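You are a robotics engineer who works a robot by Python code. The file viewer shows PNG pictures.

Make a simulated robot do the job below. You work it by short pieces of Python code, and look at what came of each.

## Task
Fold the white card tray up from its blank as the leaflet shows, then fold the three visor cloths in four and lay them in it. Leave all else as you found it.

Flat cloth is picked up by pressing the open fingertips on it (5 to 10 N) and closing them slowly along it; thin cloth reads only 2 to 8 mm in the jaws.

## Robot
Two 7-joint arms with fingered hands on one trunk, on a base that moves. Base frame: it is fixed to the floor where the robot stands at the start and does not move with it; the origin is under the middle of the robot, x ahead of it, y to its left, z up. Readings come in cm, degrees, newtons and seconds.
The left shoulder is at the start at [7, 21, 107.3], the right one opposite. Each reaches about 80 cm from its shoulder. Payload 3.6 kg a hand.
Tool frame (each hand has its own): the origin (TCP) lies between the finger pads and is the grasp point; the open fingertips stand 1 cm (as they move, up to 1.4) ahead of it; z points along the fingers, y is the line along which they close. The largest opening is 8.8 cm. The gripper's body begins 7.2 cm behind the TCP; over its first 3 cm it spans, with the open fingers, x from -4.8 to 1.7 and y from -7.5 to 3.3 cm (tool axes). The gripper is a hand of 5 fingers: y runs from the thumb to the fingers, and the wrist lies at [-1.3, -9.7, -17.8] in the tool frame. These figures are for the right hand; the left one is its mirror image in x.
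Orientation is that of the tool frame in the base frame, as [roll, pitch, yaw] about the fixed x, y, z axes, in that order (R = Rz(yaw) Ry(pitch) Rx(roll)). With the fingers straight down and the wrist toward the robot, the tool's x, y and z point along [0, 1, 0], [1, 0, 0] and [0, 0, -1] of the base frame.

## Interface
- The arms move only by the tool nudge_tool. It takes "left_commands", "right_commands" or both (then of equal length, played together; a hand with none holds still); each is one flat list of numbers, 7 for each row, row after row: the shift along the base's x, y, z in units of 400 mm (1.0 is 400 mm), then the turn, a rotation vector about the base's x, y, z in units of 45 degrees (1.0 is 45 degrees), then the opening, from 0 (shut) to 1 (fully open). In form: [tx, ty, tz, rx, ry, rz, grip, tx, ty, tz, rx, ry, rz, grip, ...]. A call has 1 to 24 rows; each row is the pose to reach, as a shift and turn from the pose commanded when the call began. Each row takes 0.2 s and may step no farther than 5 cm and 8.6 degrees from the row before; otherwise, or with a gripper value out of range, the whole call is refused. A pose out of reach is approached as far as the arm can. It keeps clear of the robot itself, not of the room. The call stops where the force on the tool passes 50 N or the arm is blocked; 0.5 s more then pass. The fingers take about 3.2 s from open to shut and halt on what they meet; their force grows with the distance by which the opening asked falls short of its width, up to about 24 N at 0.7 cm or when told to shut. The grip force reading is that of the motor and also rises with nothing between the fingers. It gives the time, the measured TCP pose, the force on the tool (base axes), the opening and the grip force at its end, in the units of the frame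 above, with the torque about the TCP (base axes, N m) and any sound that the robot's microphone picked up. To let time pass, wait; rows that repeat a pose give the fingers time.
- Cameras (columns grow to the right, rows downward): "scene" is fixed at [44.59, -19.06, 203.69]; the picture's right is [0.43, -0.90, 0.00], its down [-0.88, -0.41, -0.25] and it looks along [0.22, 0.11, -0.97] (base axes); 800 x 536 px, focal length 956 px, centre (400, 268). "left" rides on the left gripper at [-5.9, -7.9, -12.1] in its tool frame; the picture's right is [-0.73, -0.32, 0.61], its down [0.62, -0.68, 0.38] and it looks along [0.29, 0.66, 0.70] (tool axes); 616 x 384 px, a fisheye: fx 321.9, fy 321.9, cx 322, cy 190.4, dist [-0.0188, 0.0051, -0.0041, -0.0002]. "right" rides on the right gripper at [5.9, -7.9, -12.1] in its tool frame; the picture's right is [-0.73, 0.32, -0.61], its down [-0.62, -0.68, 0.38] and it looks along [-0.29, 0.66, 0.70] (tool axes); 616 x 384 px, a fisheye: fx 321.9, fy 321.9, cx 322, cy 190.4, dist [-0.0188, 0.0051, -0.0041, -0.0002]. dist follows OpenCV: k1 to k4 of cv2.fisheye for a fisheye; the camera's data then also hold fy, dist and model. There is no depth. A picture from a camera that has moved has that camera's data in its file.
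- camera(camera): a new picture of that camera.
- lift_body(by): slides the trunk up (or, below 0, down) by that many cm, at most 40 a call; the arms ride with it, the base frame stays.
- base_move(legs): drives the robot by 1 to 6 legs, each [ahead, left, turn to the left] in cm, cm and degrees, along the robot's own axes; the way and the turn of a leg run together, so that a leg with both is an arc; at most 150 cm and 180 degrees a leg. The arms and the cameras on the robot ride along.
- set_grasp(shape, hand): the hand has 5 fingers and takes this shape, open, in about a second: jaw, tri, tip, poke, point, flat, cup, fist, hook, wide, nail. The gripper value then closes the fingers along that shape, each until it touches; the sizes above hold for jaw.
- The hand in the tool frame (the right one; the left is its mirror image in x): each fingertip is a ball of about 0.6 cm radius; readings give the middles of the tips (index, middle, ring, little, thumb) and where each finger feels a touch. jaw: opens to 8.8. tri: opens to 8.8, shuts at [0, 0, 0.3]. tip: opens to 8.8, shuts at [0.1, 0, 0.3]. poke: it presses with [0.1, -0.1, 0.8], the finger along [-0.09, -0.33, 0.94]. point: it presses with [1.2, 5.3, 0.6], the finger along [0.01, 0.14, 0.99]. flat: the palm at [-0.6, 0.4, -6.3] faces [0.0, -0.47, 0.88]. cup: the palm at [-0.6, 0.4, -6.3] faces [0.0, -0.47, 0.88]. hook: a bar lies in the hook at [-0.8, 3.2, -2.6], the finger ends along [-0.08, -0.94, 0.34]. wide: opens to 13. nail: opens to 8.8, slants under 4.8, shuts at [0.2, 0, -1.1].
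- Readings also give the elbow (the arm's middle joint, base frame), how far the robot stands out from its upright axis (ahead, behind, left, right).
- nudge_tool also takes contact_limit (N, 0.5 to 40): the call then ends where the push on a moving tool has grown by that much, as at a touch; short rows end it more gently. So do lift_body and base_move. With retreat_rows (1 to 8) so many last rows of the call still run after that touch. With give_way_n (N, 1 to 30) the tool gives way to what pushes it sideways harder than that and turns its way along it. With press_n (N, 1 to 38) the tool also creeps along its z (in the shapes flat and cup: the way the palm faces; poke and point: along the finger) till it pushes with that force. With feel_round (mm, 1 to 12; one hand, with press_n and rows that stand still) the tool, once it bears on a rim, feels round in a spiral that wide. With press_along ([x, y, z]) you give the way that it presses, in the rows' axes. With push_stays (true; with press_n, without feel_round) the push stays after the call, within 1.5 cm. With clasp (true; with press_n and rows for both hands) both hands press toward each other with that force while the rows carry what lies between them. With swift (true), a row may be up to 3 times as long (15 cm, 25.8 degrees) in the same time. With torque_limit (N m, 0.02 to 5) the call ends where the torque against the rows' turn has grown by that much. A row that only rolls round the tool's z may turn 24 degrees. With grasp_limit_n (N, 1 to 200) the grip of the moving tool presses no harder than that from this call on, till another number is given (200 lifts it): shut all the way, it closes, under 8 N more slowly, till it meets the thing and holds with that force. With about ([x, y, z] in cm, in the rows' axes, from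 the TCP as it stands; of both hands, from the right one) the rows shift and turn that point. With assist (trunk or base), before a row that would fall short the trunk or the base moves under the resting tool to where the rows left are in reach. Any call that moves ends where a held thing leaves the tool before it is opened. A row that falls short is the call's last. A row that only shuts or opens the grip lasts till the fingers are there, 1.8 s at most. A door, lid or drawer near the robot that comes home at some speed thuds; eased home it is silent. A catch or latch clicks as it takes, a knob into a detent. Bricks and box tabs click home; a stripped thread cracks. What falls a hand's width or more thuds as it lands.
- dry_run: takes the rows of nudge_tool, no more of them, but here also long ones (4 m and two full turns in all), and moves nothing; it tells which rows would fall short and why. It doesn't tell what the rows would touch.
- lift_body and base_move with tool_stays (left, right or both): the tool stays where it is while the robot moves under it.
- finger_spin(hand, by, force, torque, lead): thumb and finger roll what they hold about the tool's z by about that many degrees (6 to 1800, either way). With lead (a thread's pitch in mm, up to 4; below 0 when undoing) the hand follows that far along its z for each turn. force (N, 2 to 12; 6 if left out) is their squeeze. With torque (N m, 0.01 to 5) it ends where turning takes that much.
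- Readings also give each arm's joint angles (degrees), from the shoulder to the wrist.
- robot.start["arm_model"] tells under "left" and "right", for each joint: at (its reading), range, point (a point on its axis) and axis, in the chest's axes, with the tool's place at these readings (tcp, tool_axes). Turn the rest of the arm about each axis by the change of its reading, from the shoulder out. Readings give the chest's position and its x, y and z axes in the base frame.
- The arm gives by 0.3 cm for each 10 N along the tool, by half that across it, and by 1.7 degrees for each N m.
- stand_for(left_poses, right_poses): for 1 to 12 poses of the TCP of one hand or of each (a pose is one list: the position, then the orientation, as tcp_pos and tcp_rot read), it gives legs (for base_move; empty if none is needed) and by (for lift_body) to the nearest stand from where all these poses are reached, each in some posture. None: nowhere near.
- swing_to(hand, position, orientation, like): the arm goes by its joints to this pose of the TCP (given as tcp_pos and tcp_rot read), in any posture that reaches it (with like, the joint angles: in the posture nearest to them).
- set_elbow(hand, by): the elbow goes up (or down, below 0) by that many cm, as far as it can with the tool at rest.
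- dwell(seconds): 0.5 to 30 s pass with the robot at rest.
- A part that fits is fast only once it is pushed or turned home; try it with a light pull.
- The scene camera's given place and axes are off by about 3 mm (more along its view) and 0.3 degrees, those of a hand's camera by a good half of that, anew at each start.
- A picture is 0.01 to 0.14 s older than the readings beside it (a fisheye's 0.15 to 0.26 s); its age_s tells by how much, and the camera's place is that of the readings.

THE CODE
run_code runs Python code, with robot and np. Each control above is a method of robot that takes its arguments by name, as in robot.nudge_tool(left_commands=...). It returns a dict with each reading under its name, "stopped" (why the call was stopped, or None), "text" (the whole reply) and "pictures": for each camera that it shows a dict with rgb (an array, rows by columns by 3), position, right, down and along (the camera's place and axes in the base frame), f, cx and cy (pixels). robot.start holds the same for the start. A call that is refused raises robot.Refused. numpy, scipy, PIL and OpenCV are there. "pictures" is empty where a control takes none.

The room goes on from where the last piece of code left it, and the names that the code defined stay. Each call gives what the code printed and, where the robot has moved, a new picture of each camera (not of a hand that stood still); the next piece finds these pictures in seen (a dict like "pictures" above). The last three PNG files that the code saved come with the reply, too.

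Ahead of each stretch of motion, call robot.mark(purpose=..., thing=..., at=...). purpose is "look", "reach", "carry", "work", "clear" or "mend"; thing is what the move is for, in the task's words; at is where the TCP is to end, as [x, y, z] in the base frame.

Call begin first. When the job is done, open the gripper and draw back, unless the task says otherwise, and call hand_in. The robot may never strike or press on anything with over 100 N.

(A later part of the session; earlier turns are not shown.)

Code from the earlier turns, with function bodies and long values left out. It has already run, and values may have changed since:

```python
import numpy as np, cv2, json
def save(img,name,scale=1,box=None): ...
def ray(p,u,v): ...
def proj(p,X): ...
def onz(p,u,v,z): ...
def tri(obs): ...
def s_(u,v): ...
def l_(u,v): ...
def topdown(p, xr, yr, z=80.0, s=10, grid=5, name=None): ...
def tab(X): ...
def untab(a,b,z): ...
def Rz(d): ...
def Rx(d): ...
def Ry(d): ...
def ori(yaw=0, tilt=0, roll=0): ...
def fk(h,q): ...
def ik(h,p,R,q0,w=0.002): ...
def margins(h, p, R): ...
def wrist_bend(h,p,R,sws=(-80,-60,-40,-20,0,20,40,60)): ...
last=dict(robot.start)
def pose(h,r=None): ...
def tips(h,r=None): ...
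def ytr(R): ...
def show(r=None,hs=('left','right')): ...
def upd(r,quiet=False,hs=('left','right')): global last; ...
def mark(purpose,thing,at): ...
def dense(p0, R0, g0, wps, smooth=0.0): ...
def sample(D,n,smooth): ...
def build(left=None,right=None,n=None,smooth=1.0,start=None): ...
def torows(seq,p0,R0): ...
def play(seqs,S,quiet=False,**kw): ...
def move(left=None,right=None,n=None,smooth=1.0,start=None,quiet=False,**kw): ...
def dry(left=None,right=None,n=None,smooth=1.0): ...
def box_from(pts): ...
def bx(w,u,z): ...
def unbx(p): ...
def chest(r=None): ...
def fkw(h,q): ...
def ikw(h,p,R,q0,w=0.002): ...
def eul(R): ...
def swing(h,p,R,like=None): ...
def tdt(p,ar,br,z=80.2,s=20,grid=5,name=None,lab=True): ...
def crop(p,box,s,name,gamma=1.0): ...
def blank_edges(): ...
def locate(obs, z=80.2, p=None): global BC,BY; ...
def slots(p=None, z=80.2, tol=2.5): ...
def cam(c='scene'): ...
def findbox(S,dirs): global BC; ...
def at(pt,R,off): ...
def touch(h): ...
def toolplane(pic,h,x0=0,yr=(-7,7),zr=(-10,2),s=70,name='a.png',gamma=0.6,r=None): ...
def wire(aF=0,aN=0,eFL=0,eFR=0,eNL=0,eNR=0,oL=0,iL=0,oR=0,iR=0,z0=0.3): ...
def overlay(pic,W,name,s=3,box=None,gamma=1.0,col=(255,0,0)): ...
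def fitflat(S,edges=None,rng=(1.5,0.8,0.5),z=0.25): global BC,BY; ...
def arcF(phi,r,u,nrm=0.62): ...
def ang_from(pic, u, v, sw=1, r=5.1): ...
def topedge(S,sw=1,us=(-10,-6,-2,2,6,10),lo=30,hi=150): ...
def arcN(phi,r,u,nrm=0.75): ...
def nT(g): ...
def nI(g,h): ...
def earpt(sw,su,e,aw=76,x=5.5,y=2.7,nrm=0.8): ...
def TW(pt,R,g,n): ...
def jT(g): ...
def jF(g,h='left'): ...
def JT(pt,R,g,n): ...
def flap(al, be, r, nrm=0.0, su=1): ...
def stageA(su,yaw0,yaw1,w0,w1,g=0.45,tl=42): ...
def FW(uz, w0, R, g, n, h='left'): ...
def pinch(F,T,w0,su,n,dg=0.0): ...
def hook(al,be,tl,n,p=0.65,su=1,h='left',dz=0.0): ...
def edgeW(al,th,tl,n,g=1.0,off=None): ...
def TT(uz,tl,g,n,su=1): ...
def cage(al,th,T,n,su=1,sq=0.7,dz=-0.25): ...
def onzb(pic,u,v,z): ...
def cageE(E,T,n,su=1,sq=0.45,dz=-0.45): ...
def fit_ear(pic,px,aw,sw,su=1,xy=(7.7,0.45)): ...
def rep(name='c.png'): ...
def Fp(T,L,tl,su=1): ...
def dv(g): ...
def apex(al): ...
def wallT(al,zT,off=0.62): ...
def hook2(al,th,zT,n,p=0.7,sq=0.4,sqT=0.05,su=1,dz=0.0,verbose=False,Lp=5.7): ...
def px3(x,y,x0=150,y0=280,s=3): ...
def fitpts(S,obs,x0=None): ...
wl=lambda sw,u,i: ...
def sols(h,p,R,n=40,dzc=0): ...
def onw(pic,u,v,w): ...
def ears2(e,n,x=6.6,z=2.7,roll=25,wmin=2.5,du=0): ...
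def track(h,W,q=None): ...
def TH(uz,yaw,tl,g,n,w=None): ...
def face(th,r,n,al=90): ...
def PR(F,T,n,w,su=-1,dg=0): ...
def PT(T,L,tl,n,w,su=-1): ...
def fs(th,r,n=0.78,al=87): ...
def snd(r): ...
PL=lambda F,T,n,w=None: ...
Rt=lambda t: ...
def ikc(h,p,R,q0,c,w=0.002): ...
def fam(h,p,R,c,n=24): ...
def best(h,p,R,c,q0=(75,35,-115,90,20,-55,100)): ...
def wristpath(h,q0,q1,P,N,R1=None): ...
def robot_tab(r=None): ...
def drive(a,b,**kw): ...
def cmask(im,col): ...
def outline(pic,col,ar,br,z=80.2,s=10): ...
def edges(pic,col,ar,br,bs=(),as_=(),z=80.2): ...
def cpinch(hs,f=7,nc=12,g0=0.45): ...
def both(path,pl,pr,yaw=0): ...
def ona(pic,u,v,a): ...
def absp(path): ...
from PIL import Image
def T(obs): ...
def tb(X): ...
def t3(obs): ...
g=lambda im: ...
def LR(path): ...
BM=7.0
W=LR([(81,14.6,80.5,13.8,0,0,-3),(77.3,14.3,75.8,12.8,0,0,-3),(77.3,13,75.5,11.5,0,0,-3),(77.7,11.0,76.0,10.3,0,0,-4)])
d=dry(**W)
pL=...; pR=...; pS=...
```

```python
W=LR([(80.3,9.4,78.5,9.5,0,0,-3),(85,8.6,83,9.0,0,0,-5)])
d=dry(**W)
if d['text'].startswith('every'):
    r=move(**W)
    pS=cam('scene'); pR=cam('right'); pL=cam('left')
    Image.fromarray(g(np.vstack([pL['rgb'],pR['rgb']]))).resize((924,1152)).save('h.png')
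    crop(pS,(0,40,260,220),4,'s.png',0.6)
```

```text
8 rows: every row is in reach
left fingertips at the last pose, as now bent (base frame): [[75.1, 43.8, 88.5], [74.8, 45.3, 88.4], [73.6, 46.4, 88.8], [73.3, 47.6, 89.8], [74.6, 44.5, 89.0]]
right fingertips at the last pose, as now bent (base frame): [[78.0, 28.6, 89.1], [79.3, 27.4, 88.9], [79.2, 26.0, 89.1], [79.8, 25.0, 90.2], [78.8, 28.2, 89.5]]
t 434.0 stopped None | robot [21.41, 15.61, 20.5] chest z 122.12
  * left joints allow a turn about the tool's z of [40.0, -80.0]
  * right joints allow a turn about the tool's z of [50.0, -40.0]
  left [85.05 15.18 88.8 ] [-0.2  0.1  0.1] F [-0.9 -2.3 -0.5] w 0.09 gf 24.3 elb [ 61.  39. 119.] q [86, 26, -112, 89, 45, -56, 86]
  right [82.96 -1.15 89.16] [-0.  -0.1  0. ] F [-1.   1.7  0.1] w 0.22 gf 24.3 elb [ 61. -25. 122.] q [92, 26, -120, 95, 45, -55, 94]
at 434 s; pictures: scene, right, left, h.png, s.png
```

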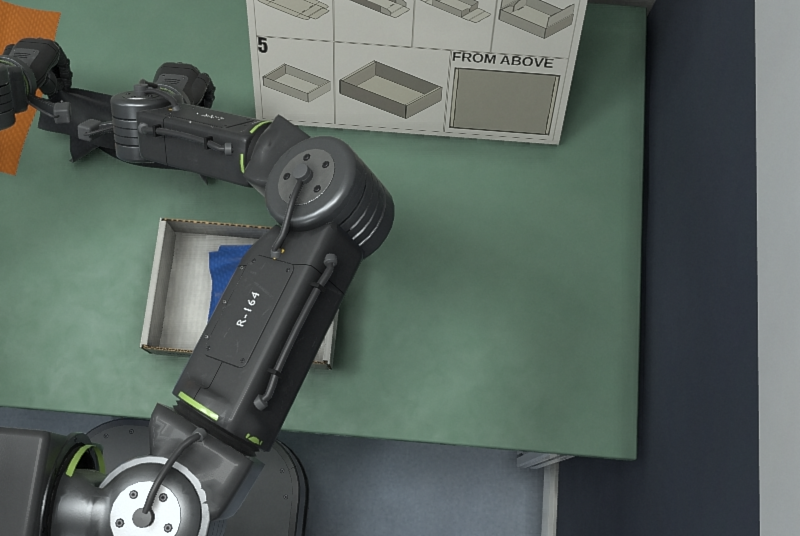

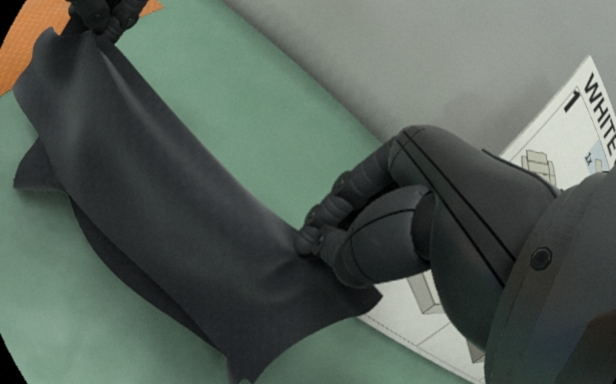

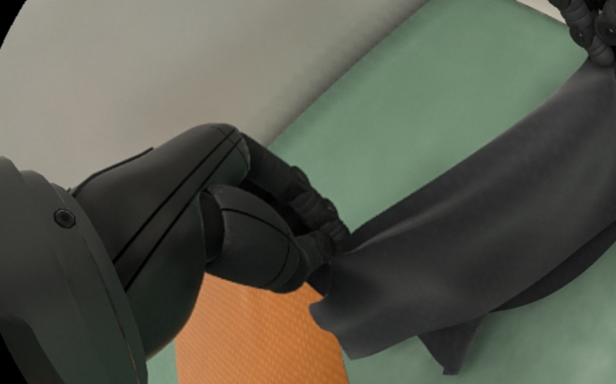

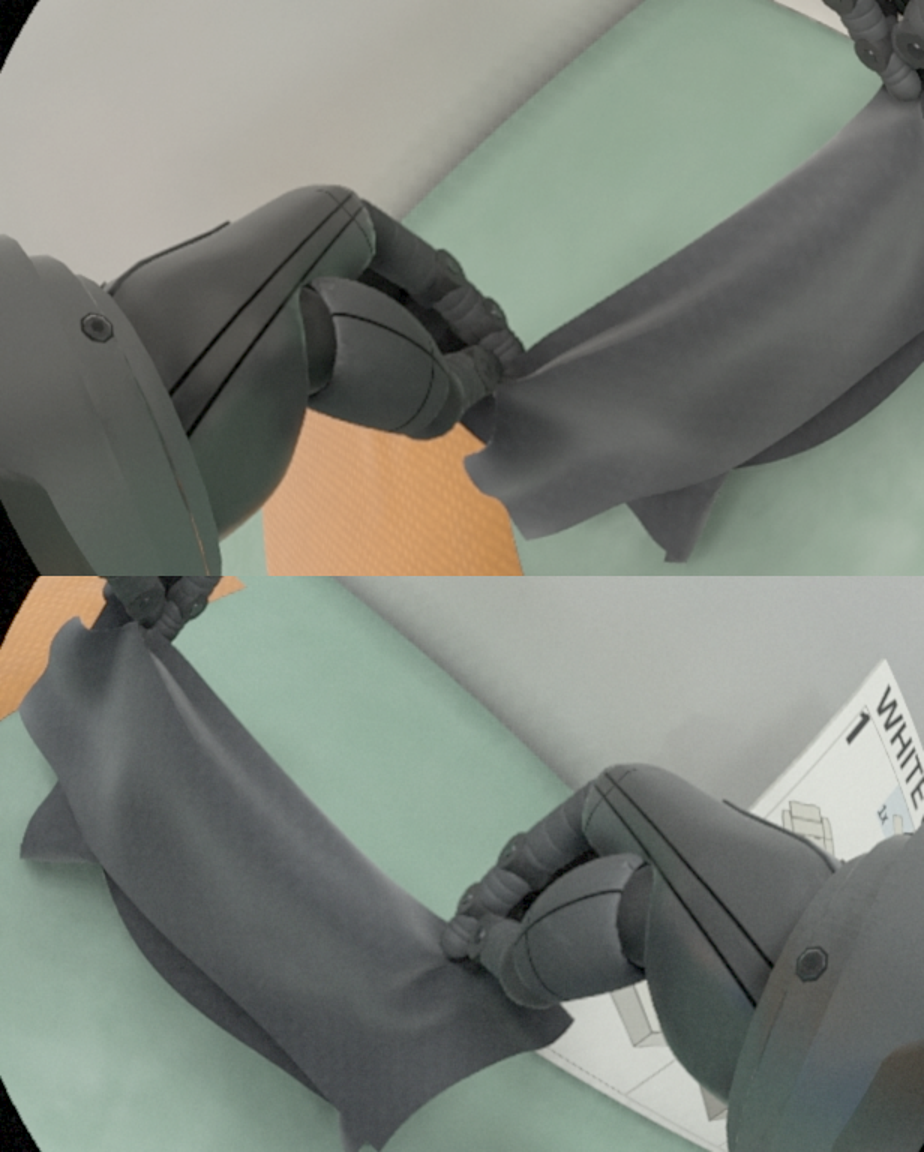

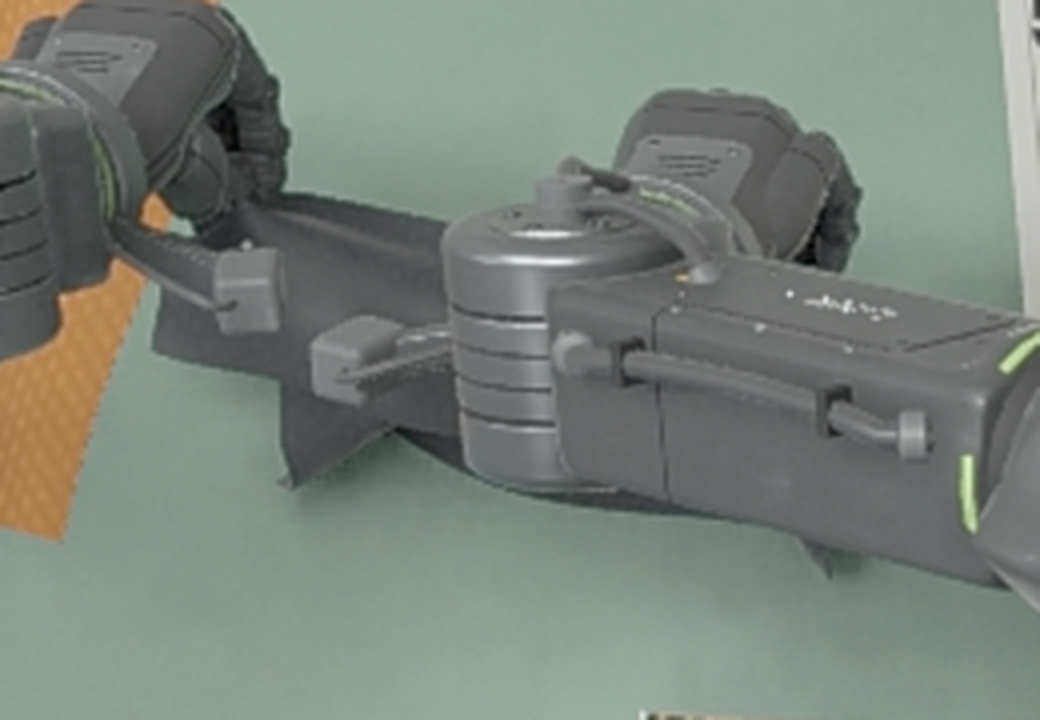

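```python
W=LR([(88.5,5.5,86.8,5.8,-7,0,-4),(90.8,3,89.1,3.1,-13,0,-3),(92.3,1.7,90.6,1.7,-15,0,-3)])
Wrel=LR([(92.3,1.9,90.6,1.9,-14,0.16,-3),(92.5,2.0,90.8,2.0,-12,0.3,-3),(95.5,2.0,93.8,2.0,-8,0.3,-4),(95,7,93.5,7,-2,0.4,-3)])
d=dry(left=W['left']+Wrel['left'],right=W['right']+Wrel['right'])
if d['text'].startswith('every'):
    r=move(**W)
    pS=cam('scene'); pR=cam('right'); pL=cam('left')
    Image.fromarray(g(np.vstack([pL['rgb'],pR['rgb']]))).resize((924,1152)).save('h.png')
    crop(pS,(0,20,260,200),4,'s.png',0.6)
```

```text
23 rows: left hand would fall short: row 19, 20 (row 19: the arm is stretched; short by 0.4 cm and 0.0 degrees; another posture of the arm reaches the last pose; with assist the robot looks for a place from which the rows are in reach)
left fingertips at the last pose, as now bent (base frame): [[84.4, 47.3, 86.8], [84.1, 48.8, 86.7], [82.9, 49.9, 87.2], [82.7, 51.2, 88.1], [84.0, 48.0, 87.3]]
right fingertips at the last pose, as now bent (base frame): [[87.9, 32.2, 87.1], [89.2, 31.1, 86.9], [89.1, 29.7, 87.1], [89.7, 28.6, 88.2], [88.7, 31.9, 87.5]]
at 434 s; pictures: scene
```

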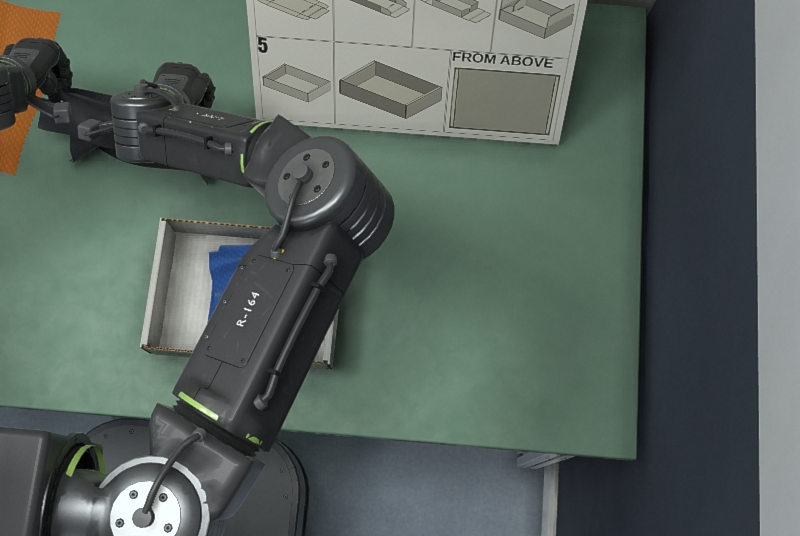

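```python
W=LR([(88.5,5.5,86.8,5.8,-6,0,-4),(90.5,3,88.9,3.1,-11,0,-3),(91.8,1.7,90.2,1.7,-12,0,-3)])
d=dry(**W)
if d['text'].startswith('every'):
    r=move(**W)
    pS=cam('scene'); pR=cam('right'); pL=cam('left')
    Image.fromarray(g(np.vstack([pL['rgb'],pR['rgb']]))).resize((924,1152)).save('h.png')
    crop(pS,(0,20,260,200),4,'s.png',0.6)
```

```text
10 rows: every row is in reach
left fingertips at the last pose, as now bent (base frame): [[81.4, 46.2, 81.4], [81.0, 47.6, 81.3], [79.9, 48.7, 81.8], [79.8, 50.1, 82.8], [81.0, 46.9, 82.0]]
right fingertips at the last pose, as now bent (base frame): [[84.8, 31.1, 81.8], [86.0, 29.9, 81.5], [86.0, 28.5, 81.8], [86.8, 27.5, 82.8], [85.6, 30.7, 82.1]]
t 436.8 stopped None | robot [21.41, 15.61, 20.5] chest z 122.28
  * left joints allow a turn about the tool's z of [30.0, -20.0]
  * right joints allow a turn about the tool's z of [40.0, -40.0]
  left [91.92 15.12 81.86] [ -0.  -11.7  -0.2] F [-1.4 -1.4 -0.4] w 0.09 gf 24.1 elb [ 62.  29. 113.] q [74, 7, -106, 39, 75, -46, 45]
  right [90.24 -1.19 81.88] [ -0.  -11.9  -0.2] F [0.1 0.9 0.3] w 0.22 gf 24.2 elb [ 62. -17. 115.] q [79, 10, -116, 50, 77, -44, 54]
at 437 s; pictures: scene, right, left, h.png, s.png
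```

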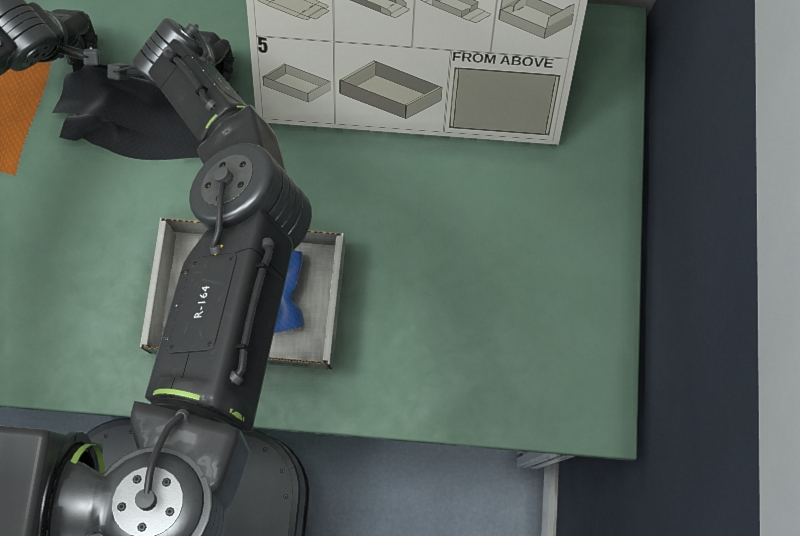

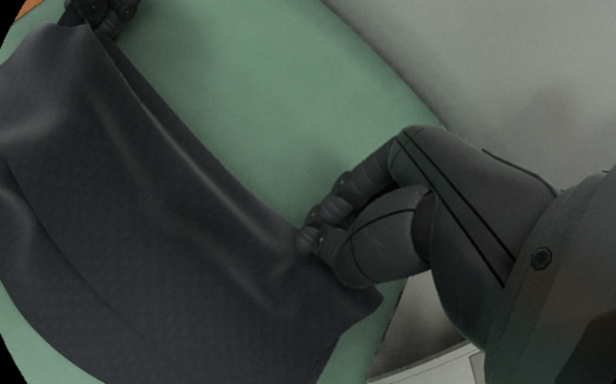

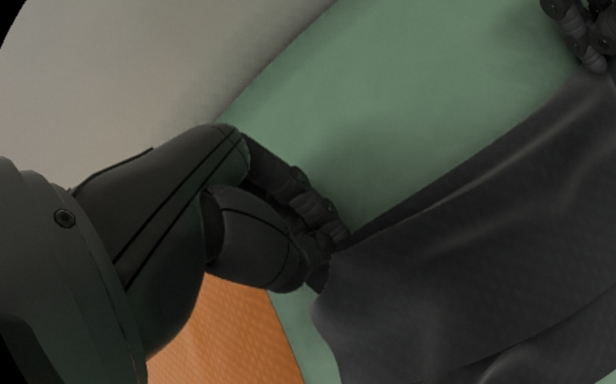

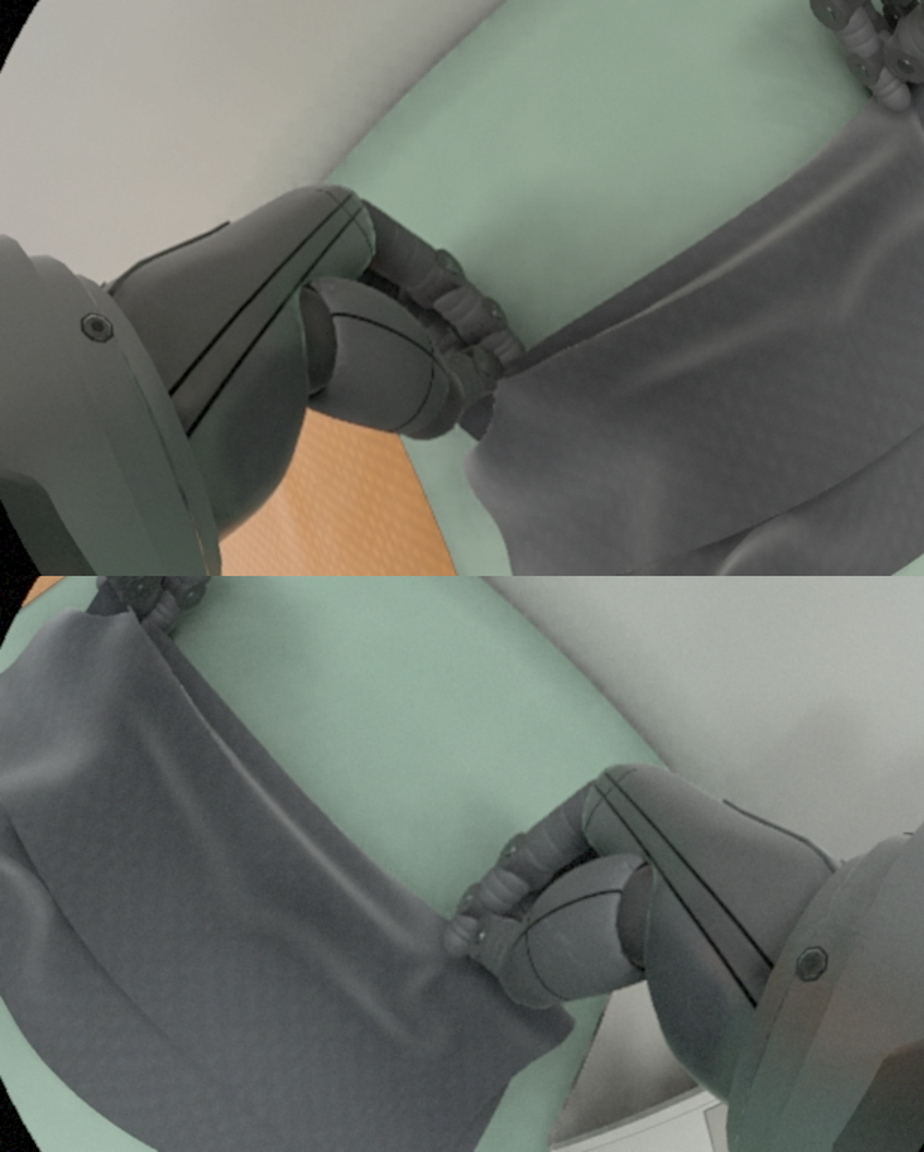

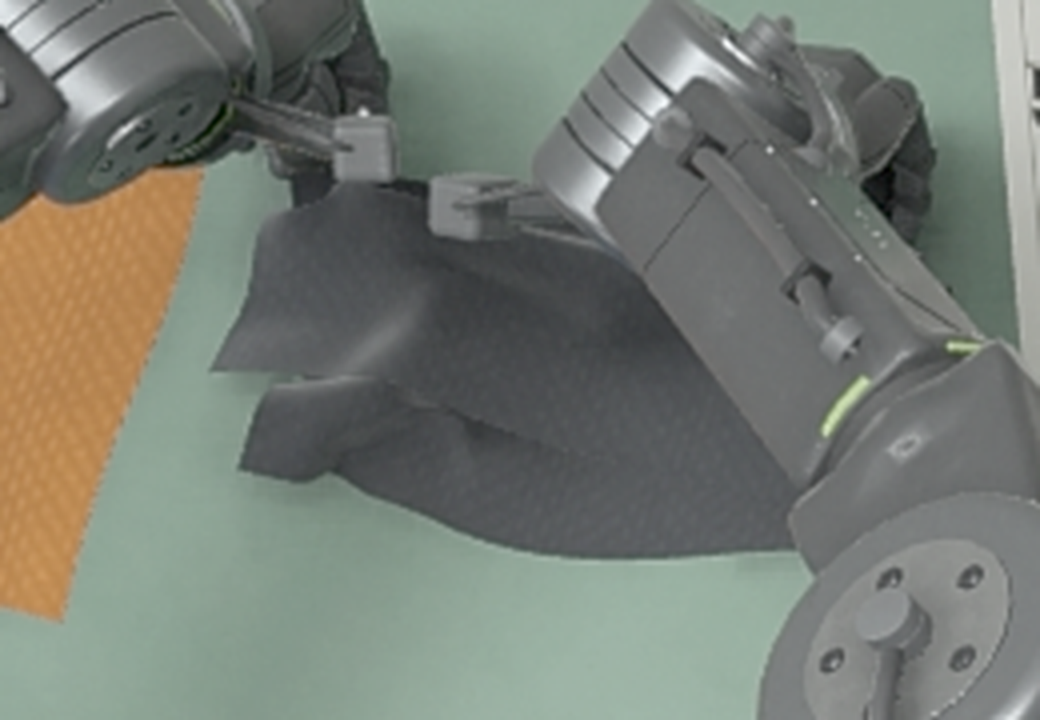

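```python
Wrel=LR([(91.8,1.7,90.2,1.7,-10,0.16,-3),(92.0,1.7,90.4,1.7,-7,0.3,-3),(95.3,1.7,93.9,1.7,-2,0.3,-5),(94.5,6.5,93.2,6.5,0,0.4,-3),(85,13,85,13,0,0.45,-5)])
Wrel['left'][-1]=(np.array([84,17.0,93]),)+Wrel['left'][-1][1:]
d=dry(**Wrel)
if d['text'].startswith('every'):
    mark('clear','black visor cloth',(85,-1.2,93))
    r=move(**Wrel)
    pS=cam('scene'); pR=cam('right'); pL=cam('left')
    a=tdt(pL,(72,100),(-12,24),s=20,grid=2); b=tdt(pR,(72,100),(-12,24),s=20,grid=2)
    Image.fromarray(g(np.vstack([a,b]))).save('m.png')
```

```text
19 rows: every row is in reach
left fingertips at the last pose, as now bent (base frame): [[73.4, 45.2, 92.7], [73.1, 46.7, 92.6], [71.9, 47.7, 93.0], [71.6, 49.0, 94.0], [72.9, 45.9, 93.2]]
right fingertips at the last pose, as now bent (base frame): [[79.9, 29.2, 93.2], [81.2, 28.1, 93.0], [81.1, 26.6, 93.2], [81.7, 25.6, 94.3], [80.7, 28.8, 93.6]]
t 441.3 stopped None | robot [21.41, 15.61, 20.5] chest z 122.22
  * left joints allow a turn about the tool's z of [40.0, -80.0]
  * right joints allow a turn about the tool's z of [80.0, -40.0]
  left [83.92 17.14 92.97] [ 0.1 -0.1  0.1] F [-0.1 -0.1 -1. ] w 3.88 gf 0.1 elb [ 60.  42. 122.] q [93, 31, -114, 97, 49, -57, 86]
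  right [85.   -1.29 93.23] [-0.   0.2  0. ] F [-0.2 -0.3 -0.3] w 3.88 gf 0.1 elb [ 61. -25. 123.] q [94, 27, -116, 93, 51, -56, 86]
at 441 s; pictures: scene, right, left, m.png
```

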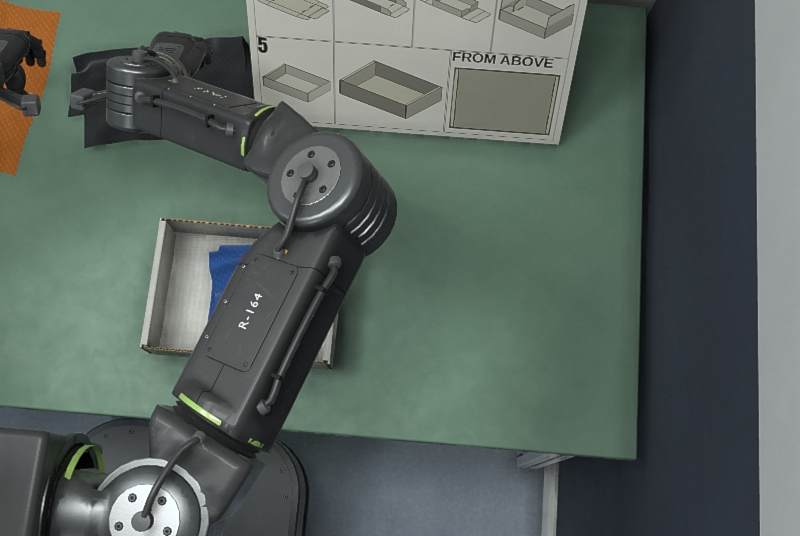

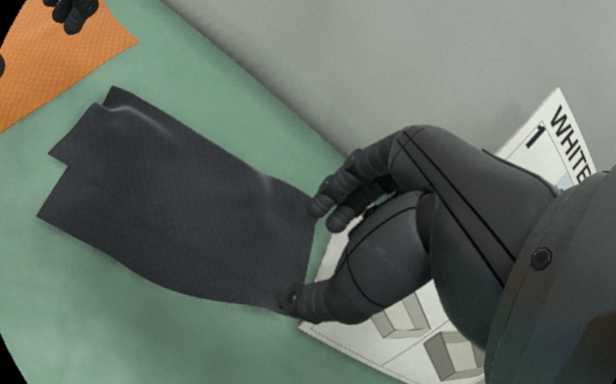

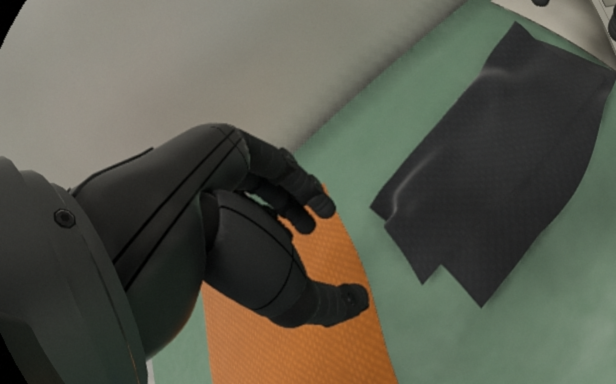

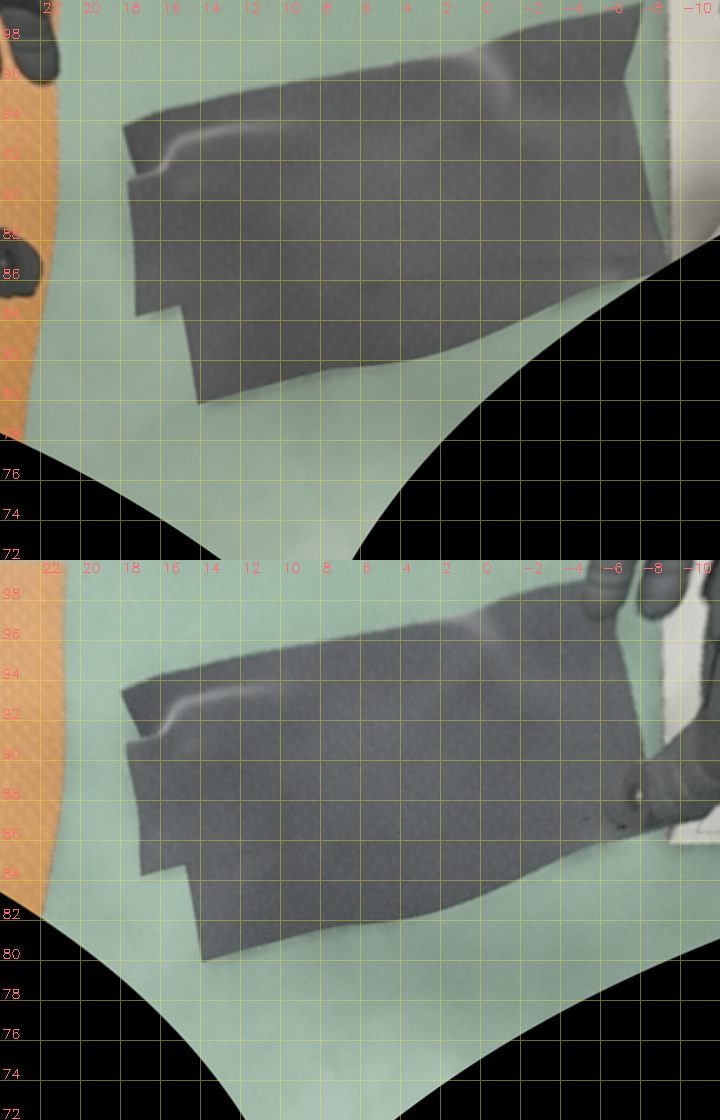

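```python
print(last['left_fingertips'])
thL=np.array(last['left_fingertips'][4]); Rm=ori(0,14)
T0=np.array([85.3,16.3,81.5]); Pm=T0-Rm@thL
Wm=[(Pm+[-0.6,0.2,4.0],ori(0,11),0.45,-4),(Pm,Rm,0.45,-4)]
Wd=[(Pm+[-2.6,-0.6,-0.5],Rm,0.45,-5),(Pm+[-4.3,-1.8,-0.5],Rm,0.45,-4)]
d=dry(left=Wm+Wd)
if d['text'].startswith('every'):
    mark('mend','black visor cloth',Wd[-1][0])
    r=move(left=Wm)
    print(np.round(tips('left'),2).tolist())
    r=move(left=[(Pm+[0,0,-0.5],Rm,0.45,-2),(Pm+[0,0,-0.5],Rm,0.45,-3)]+Wd+[Wd[-1][:3]+(-1,)],press_n=2,press_along=[0,0,-1],smooth=0)
    print(np.round(tips('left'),2).tolist())
    pS=cam('scene'); pR=cam('right'); pL=cam('left')
    a=tdt(pL,(72,102),(-12,24),s=20,grid=2); b=tdt(pR,(72,102),(-12,24),s=20,grid=2)
    Image.fromarray(g(np.vstack([a,b]))).save('m.png')
```

```text
[[-0.49, 2.51, 0.27], [0.88, 2.62, 0.26], [2.31, 2.6, 0.0], [3.51, 2.72, -1.02], [-0.03, -2.58, 0.25]]
17 rows: every row is in reach
left fingertips at the last pose, as now bent (base frame): [[75.6, 43.3, 82.2], [75.2, 44.7, 82.2], [74.6, 46.0, 82.5], [74.0, 47.0, 83.5], [70.8, 42.0, 81.0]]
t 443.5 stopped None | robot [21.41, 15.61, 20.5] chest z 122.25
  * left joints allow a turn about the tool's z of [110.0, -100.0]
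  left [87.74 16.31 82.46] [ 0.2 13.9  0. ] F [-0.  -0.4 -0.6] w 3.88 gf 0.1 elb [ 61.  38. 114.] q [76, 23, -116, 81, 16, -51, 104]
[[90.24, 15.83, 82.8], [90.34, 17.2, 82.84], [90.26, 18.63, 83.08], [90.12, 19.83, 84.1], [85.3, 16.27, 81.6]]
t 446.8 stopped None | robot [21.41, 15.61, 20.5] chest z 122.25
  * left joints allow a turn about the tool's z of [150.0, -100.0]
  left [83.39 14.45 81.74] [ 0.2 13.7 -0.1] F [1.1 0.1 2.7] w 4.06 gf 0.1 elb [ 60.  38. 113.] q [73, 24, -115, 90, 12, -59, 107]
[[85.89, 13.97, 82.07], [85.99, 15.34, 82.11], [85.91, 16.77, 82.35], [85.78, 17.98, 83.37], [80.74, 14.42, 80.83]]
at 447 s; pictures: scene, left, m.png
```

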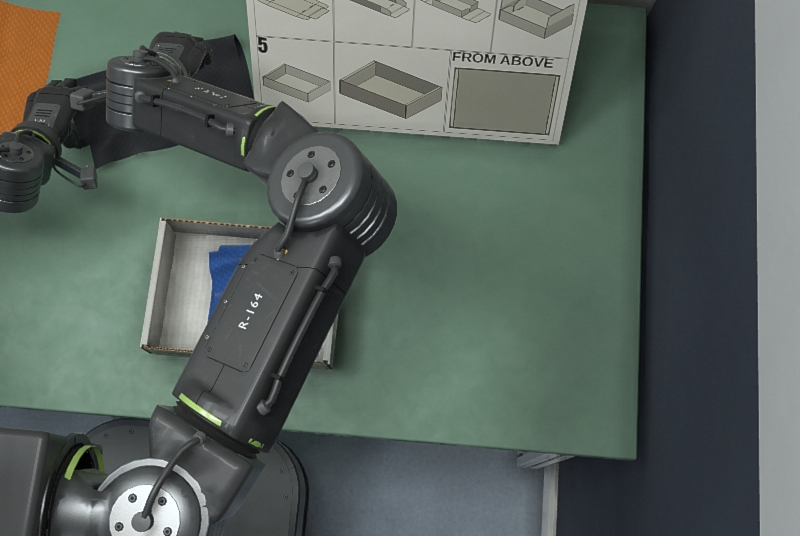

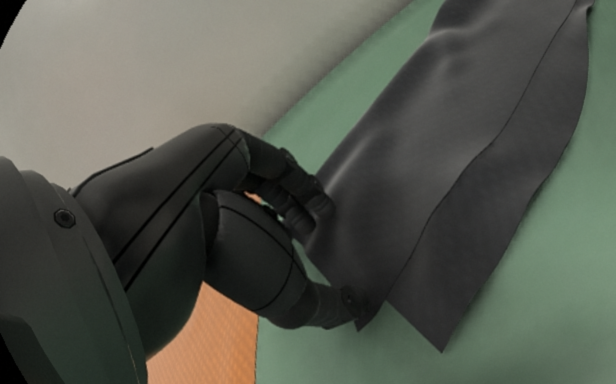

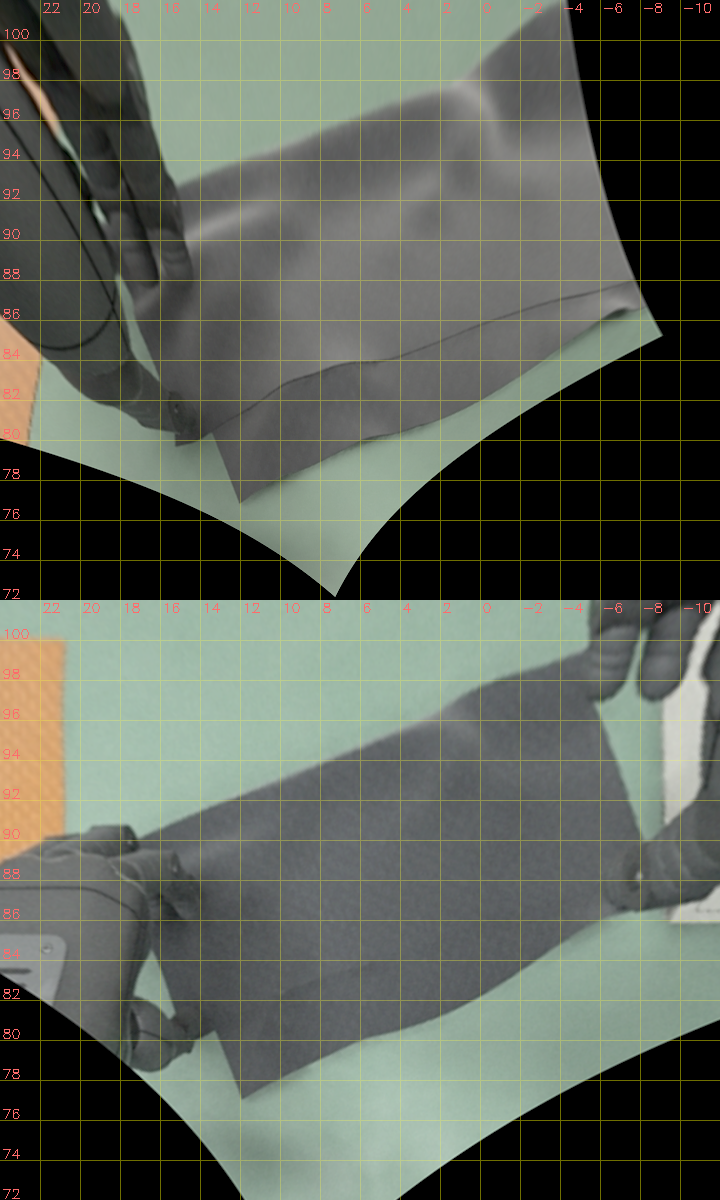

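```python
Rp=ori(105,1.5,-15); print(np.round(Rp,2))
ix=np.array([0.5,2.55,0.35]); thR=np.array([0.0,-2.6,0.3])
Pp=np.array([80.6,6.0,81.5])-Rp@ix
for q in (ix,thR,[-0.9,2.6,0.3],[-2.3,2.55,0.05],[5.9,-7.9,-12.1],[-1.3,-9.7,-17.8]): print(np.round(Pp+Rp@np.array(q),1))
c=chest()[0]; qb,e=best('right',Pp+[0,0,3],Rp,c,(92,7,-142,76,-2,20,88)); print(qb,e)
qb,e=best('right',Pp+[0,0,3],Rp,c,(86,18,-122,79,-50,28,123)); print(qb,e)
p0,R0=pose('right'); q0=last['right_joint angles']
out=wristpath('right',q0,qb,[p0,(83,1,91),Pp+[0,0,3]],16,Rp)
for o in out: print(np.round(o[0],1),o[2].round(0),np.round(o[0]+o[1]@np.array([5.9,-7.9,-12.1]),0),np.round(o[0]+o[1]@np.array([-1.3,-9.7,-17.8]),0))
WR=[(o[0],o[1],0.45,-1) for o in out]+[(Pp,Rp,0.45,-3)]
d=dry(right=WR)
```

```text
[[-0.93 -0.26  0.24]
 [-0.24  0.97  0.09]
 [-0.26  0.03 -0.97]]
[80.6  6.  81.5]
[82.4  1.1 81.5]
[81.9  6.4 81.9]
[83.1  6.7 82.5]
[75.2 -6.5 91.9]
[81.  -7.  99.2]
[84, 21, -122, 68, -31, 34, 79] 0.0
[78, 24, -109, 68, -48, 38, 88] 0.0
[84.6 -0.9 92.9] [  94.   30. -117.   96.   45.  -50.   86.] [ 75.   4. 105.] [ 74.  -4. 110.]
[84.3 -0.5 92.5] [  93.   32. -118.   98.   39.  -44.   86.] [ 74.   3. 104.] [ 73.  -5. 109.]
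[83.9 -0.1 92.1] [  91.   34. -118.   99.   33.  -38.   86.] [ 73.   2. 103.] [ 73.  -6. 108.]
[83.6  0.3 91.7] [  90.   35. -119.   99.   26.  -32.   87.] [ 72.   1. 102.] [ 73.  -8. 107.]
[83.2  0.7 91.3] [  89.   37. -119.   99.   20.  -26.   87.] [ 71.  -0. 101.] [ 72.  -9. 106.]
[83.   1.1 90.8] [  87.   37. -119.   98.   14.  -21.   87.] [ 71.  -1. 100.] [ 73.  -9. 105.]
[82.8  1.3 90.2] [  86.   37. -119.   96.    8.  -15.   87.] [71. -2. 99.] [ 73. -10. 104.]
[82.7  1.6 89.6] [  85.   37. -119.   93.    2.   -9.   87.] [71. -3. 98.] [ 74. -11. 103.]
[82.6  1.8 89.1] [  84.   37. -118.   91.   -5.   -3.   87.] [71. -4. 97.] [ 74. -11. 102.]
[82.4  2.1 88.5] [  82.   36. -117.   88.  -11.    3.   87.] [71. -5. 96.] [ 75. -11. 102.]
[82.3  2.4 87.9] [  82.   35. -117.   84.  -17.    9.   87.] [72. -6. 96.] [ 76. -11. 102.]
[82.2  2.6 87.3] [  81.   33. -115.   81.  -23.   15.   88.] [72. -6. 95.] [ 77. -11. 101.]
[82.   2.9 86.7] [  80.   31. -114.   78.  -29.   20.   88.] [73. -7. 95.] [ 78. -11. 101.]
[81.9  3.1 86.1] [  79.   29. -113.   75.  -36.   26.   88.] [74. -7. 95.] [ 79. -10. 102.]
[81.8  3.4 85.5] [  79.   27. -111.   71.  -42.   32.   88.] [74. -7. 95.] [ 80.  -8. 102.]
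[81.6  3.6 84.9] [  78.   24. -109.   68.  -48.   38.   88.] [75. -7. 95.] [ 81.  -7. 102.]
19 rows: every row is in reach
right fingertips at the last pose, as now bent (base frame): [[73.4, 33.9, 81.6], [74.4, 34.8, 81.9], [75.5, 35.6, 82.6], [76.2, 36.2, 83.9], [76.7, 30.0, 81.6]]
at 447 s; pictures: scene
```

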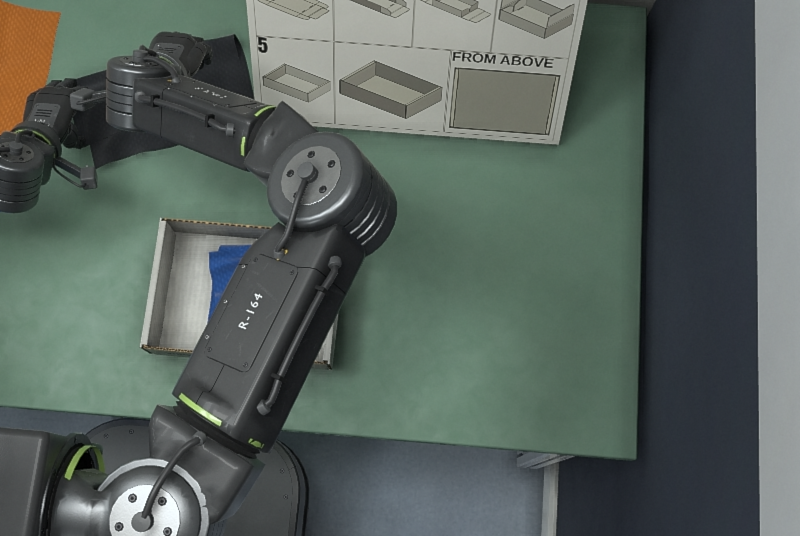

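```python
mark('mend','black visor cloth',Pp)
r=move(right=WR)
if r['stopped'] is None:
    r=move(right=[(Pp+[0,0,-0.5],Rp,0.45,-2),(Pp+[0,0,-0.5],Rp,0.45,-4)],press_n=4,press_along=[0,0,-1],push_stays=True,smooth=0)
print(np.round(tips('right'),2).tolist())
pS=cam('scene'); pR=cam('right'); pL=cam('left')
Image.fromarray(g(np.vstack([pL['rgb'],pR['rgb']]))).resize((924,1152)).save('h.png')
```

```text
t 451.1 stopped None | robot [21.41, 15.61, 20.5] chest z 122.28
  * right joints allow a turn about the tool's z of [110.0, -60.0]
  right [81.69  3.67 81.88] [105.    1.7 -14.9] F [-0.8  0.3  1.2] w 3.91 gf 0.1 elb [ 62. -21. 118.] q [84, 17, -131, 64, -14, 32, 66]
t 452.5 stopped None | robot [21.41, 15.61, 20.5] chest z 122.28
  * left_mean force [0.63, -0.19, 1.38]
  * right_mean force [-1.41, -0.99, 1.08]
  * right_still pressing with 4
  * right joints allow a turn about the tool's z of [110.0, -60.0]
  right [81.62  3.61 81.39] [105.    1.7 -14.9] F [-1.9 -0.2  1.3] w 3.91 gf 0.0 elb [ 62. -20. 117.] q [84, 16, -131, 63, -14, 32, 66]
[[80.55, 5.97, 81.08], [81.79, 6.39, 81.38], [83.25, 6.71, 82.12], [84.02, 7.01, 83.41], [82.36, 1.12, 81.11]]
at 453 s; pictures: scene, right, h.png
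```

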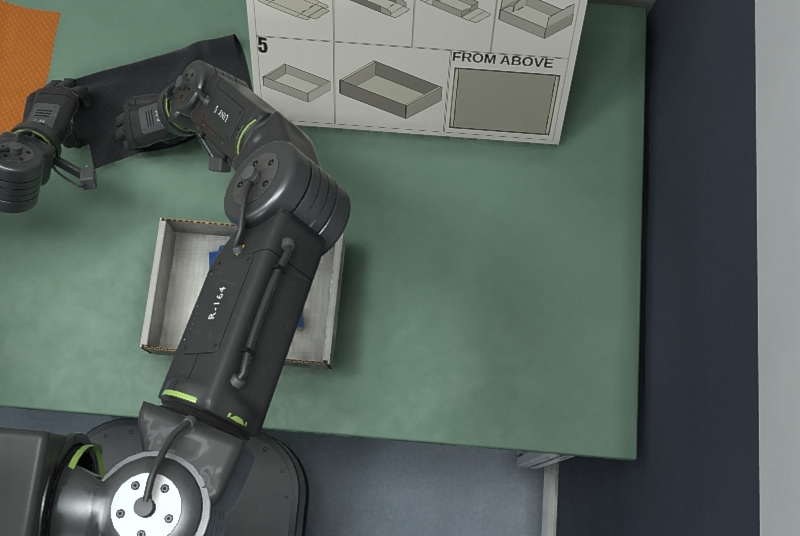

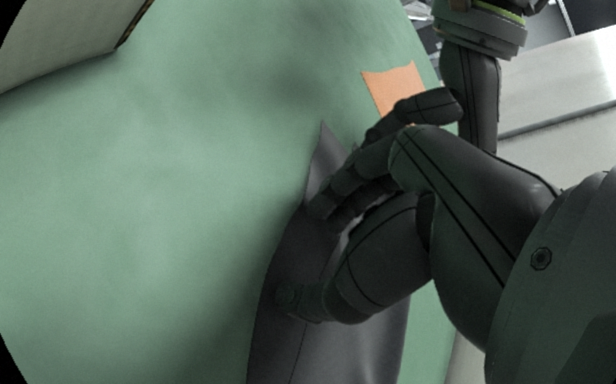

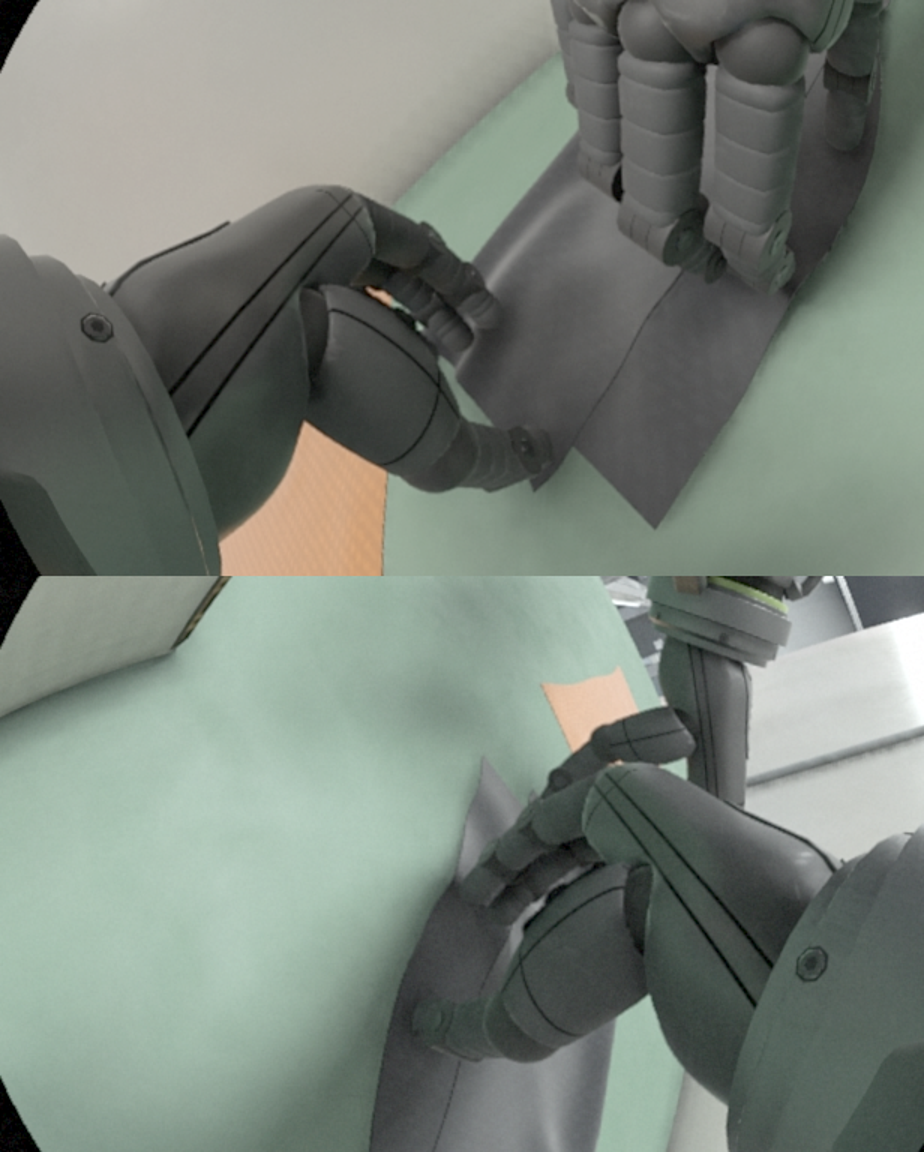

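```python
p0,R0=pose('left')
r=move(left=[(p0,Rm,0.45,-4),(p0+[-2.2,-1.0,0],Rm,0.45,-5),(p0+[-3.0,-2.0,0],Rm,0.45,-4),(p0+[-3.0,-2.0,0],Rm,0.45,-1)],press_n=2,press_along=[0,0,-1],smooth=0)
show(); print(np.round(tips('left'),2).tolist()); print(np.round(tips('right'),2).tolist())
pS=cam('scene'); pR=cam('right'); pL=cam('left')
Image.fromarray(g(np.vstack([pL['rgb'],pR['rgb']]))).resize((924,1152)).save('h.png')
crop(pS,(0,20,260,200),4,'s.png',0.6)
```

```text
t 456.0 stopped None | robot [21.41, 15.62, 20.5] chest z 122.28
  * left_touch [None, None, None, None, [-0.27, -2.91, 1.02]]
  * right_still pressing with 4
  * right_touch [None, None, None, None, [0.28, -3.0, 1.06]]
  * left joints allow a turn about the tool's z of [190.0, -100.0]
  left [80.37 12.54 81.72] [-0.3 14.1  0. ] F [0.4 1.  3.3] w 3.94 gf 0.1 elb [ 60.  38. 112.] q [71, 24, -114, 95, 10, -65, 108]
t 456.0 stopped None | robot [21.41, 15.62, 20.5] chest z 122.28
  * left_touch [None, None, None, None, [-0.27, -2.91, 1.02]]
  * right_still pressing with 4
  * right_touch [None, None, None, None, [0.28, -3.0, 1.06]]
  * left joints allow a turn about the tool's z of [190.0, -100.0]
  left [80.37 12.54 81.72] [-0.3 14.1  0. ] F [0.4 1.  3.3] w 3.94 gf 0.1 elb [ 60.  38. 112.] q [71, 24, -114, 95, 10, -65, 108]
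  right [81.62  3.67 81.12] [104.9   1.4 -14.9] F [-1.2 -0.3  4.6] w 3.97 gf 0.0 elb [ 62. -20. 117.] q [83, 16, -131, 62, -14, 32, 66]
[[82.87, 12.04, 82.07], [82.98, 13.41, 82.11], [82.91, 14.84, 82.35], [82.78, 16.04, 83.37], [77.95, 12.55, 80.76]]
[[80.56, 6.02, 80.79], [81.79, 6.45, 81.1], [83.25, 6.76, 81.84], [84.02, 7.07, 83.13], [82.34, 1.09, 80.83]]
at 456 s; pictures: scene, left, h.png, s.png
```

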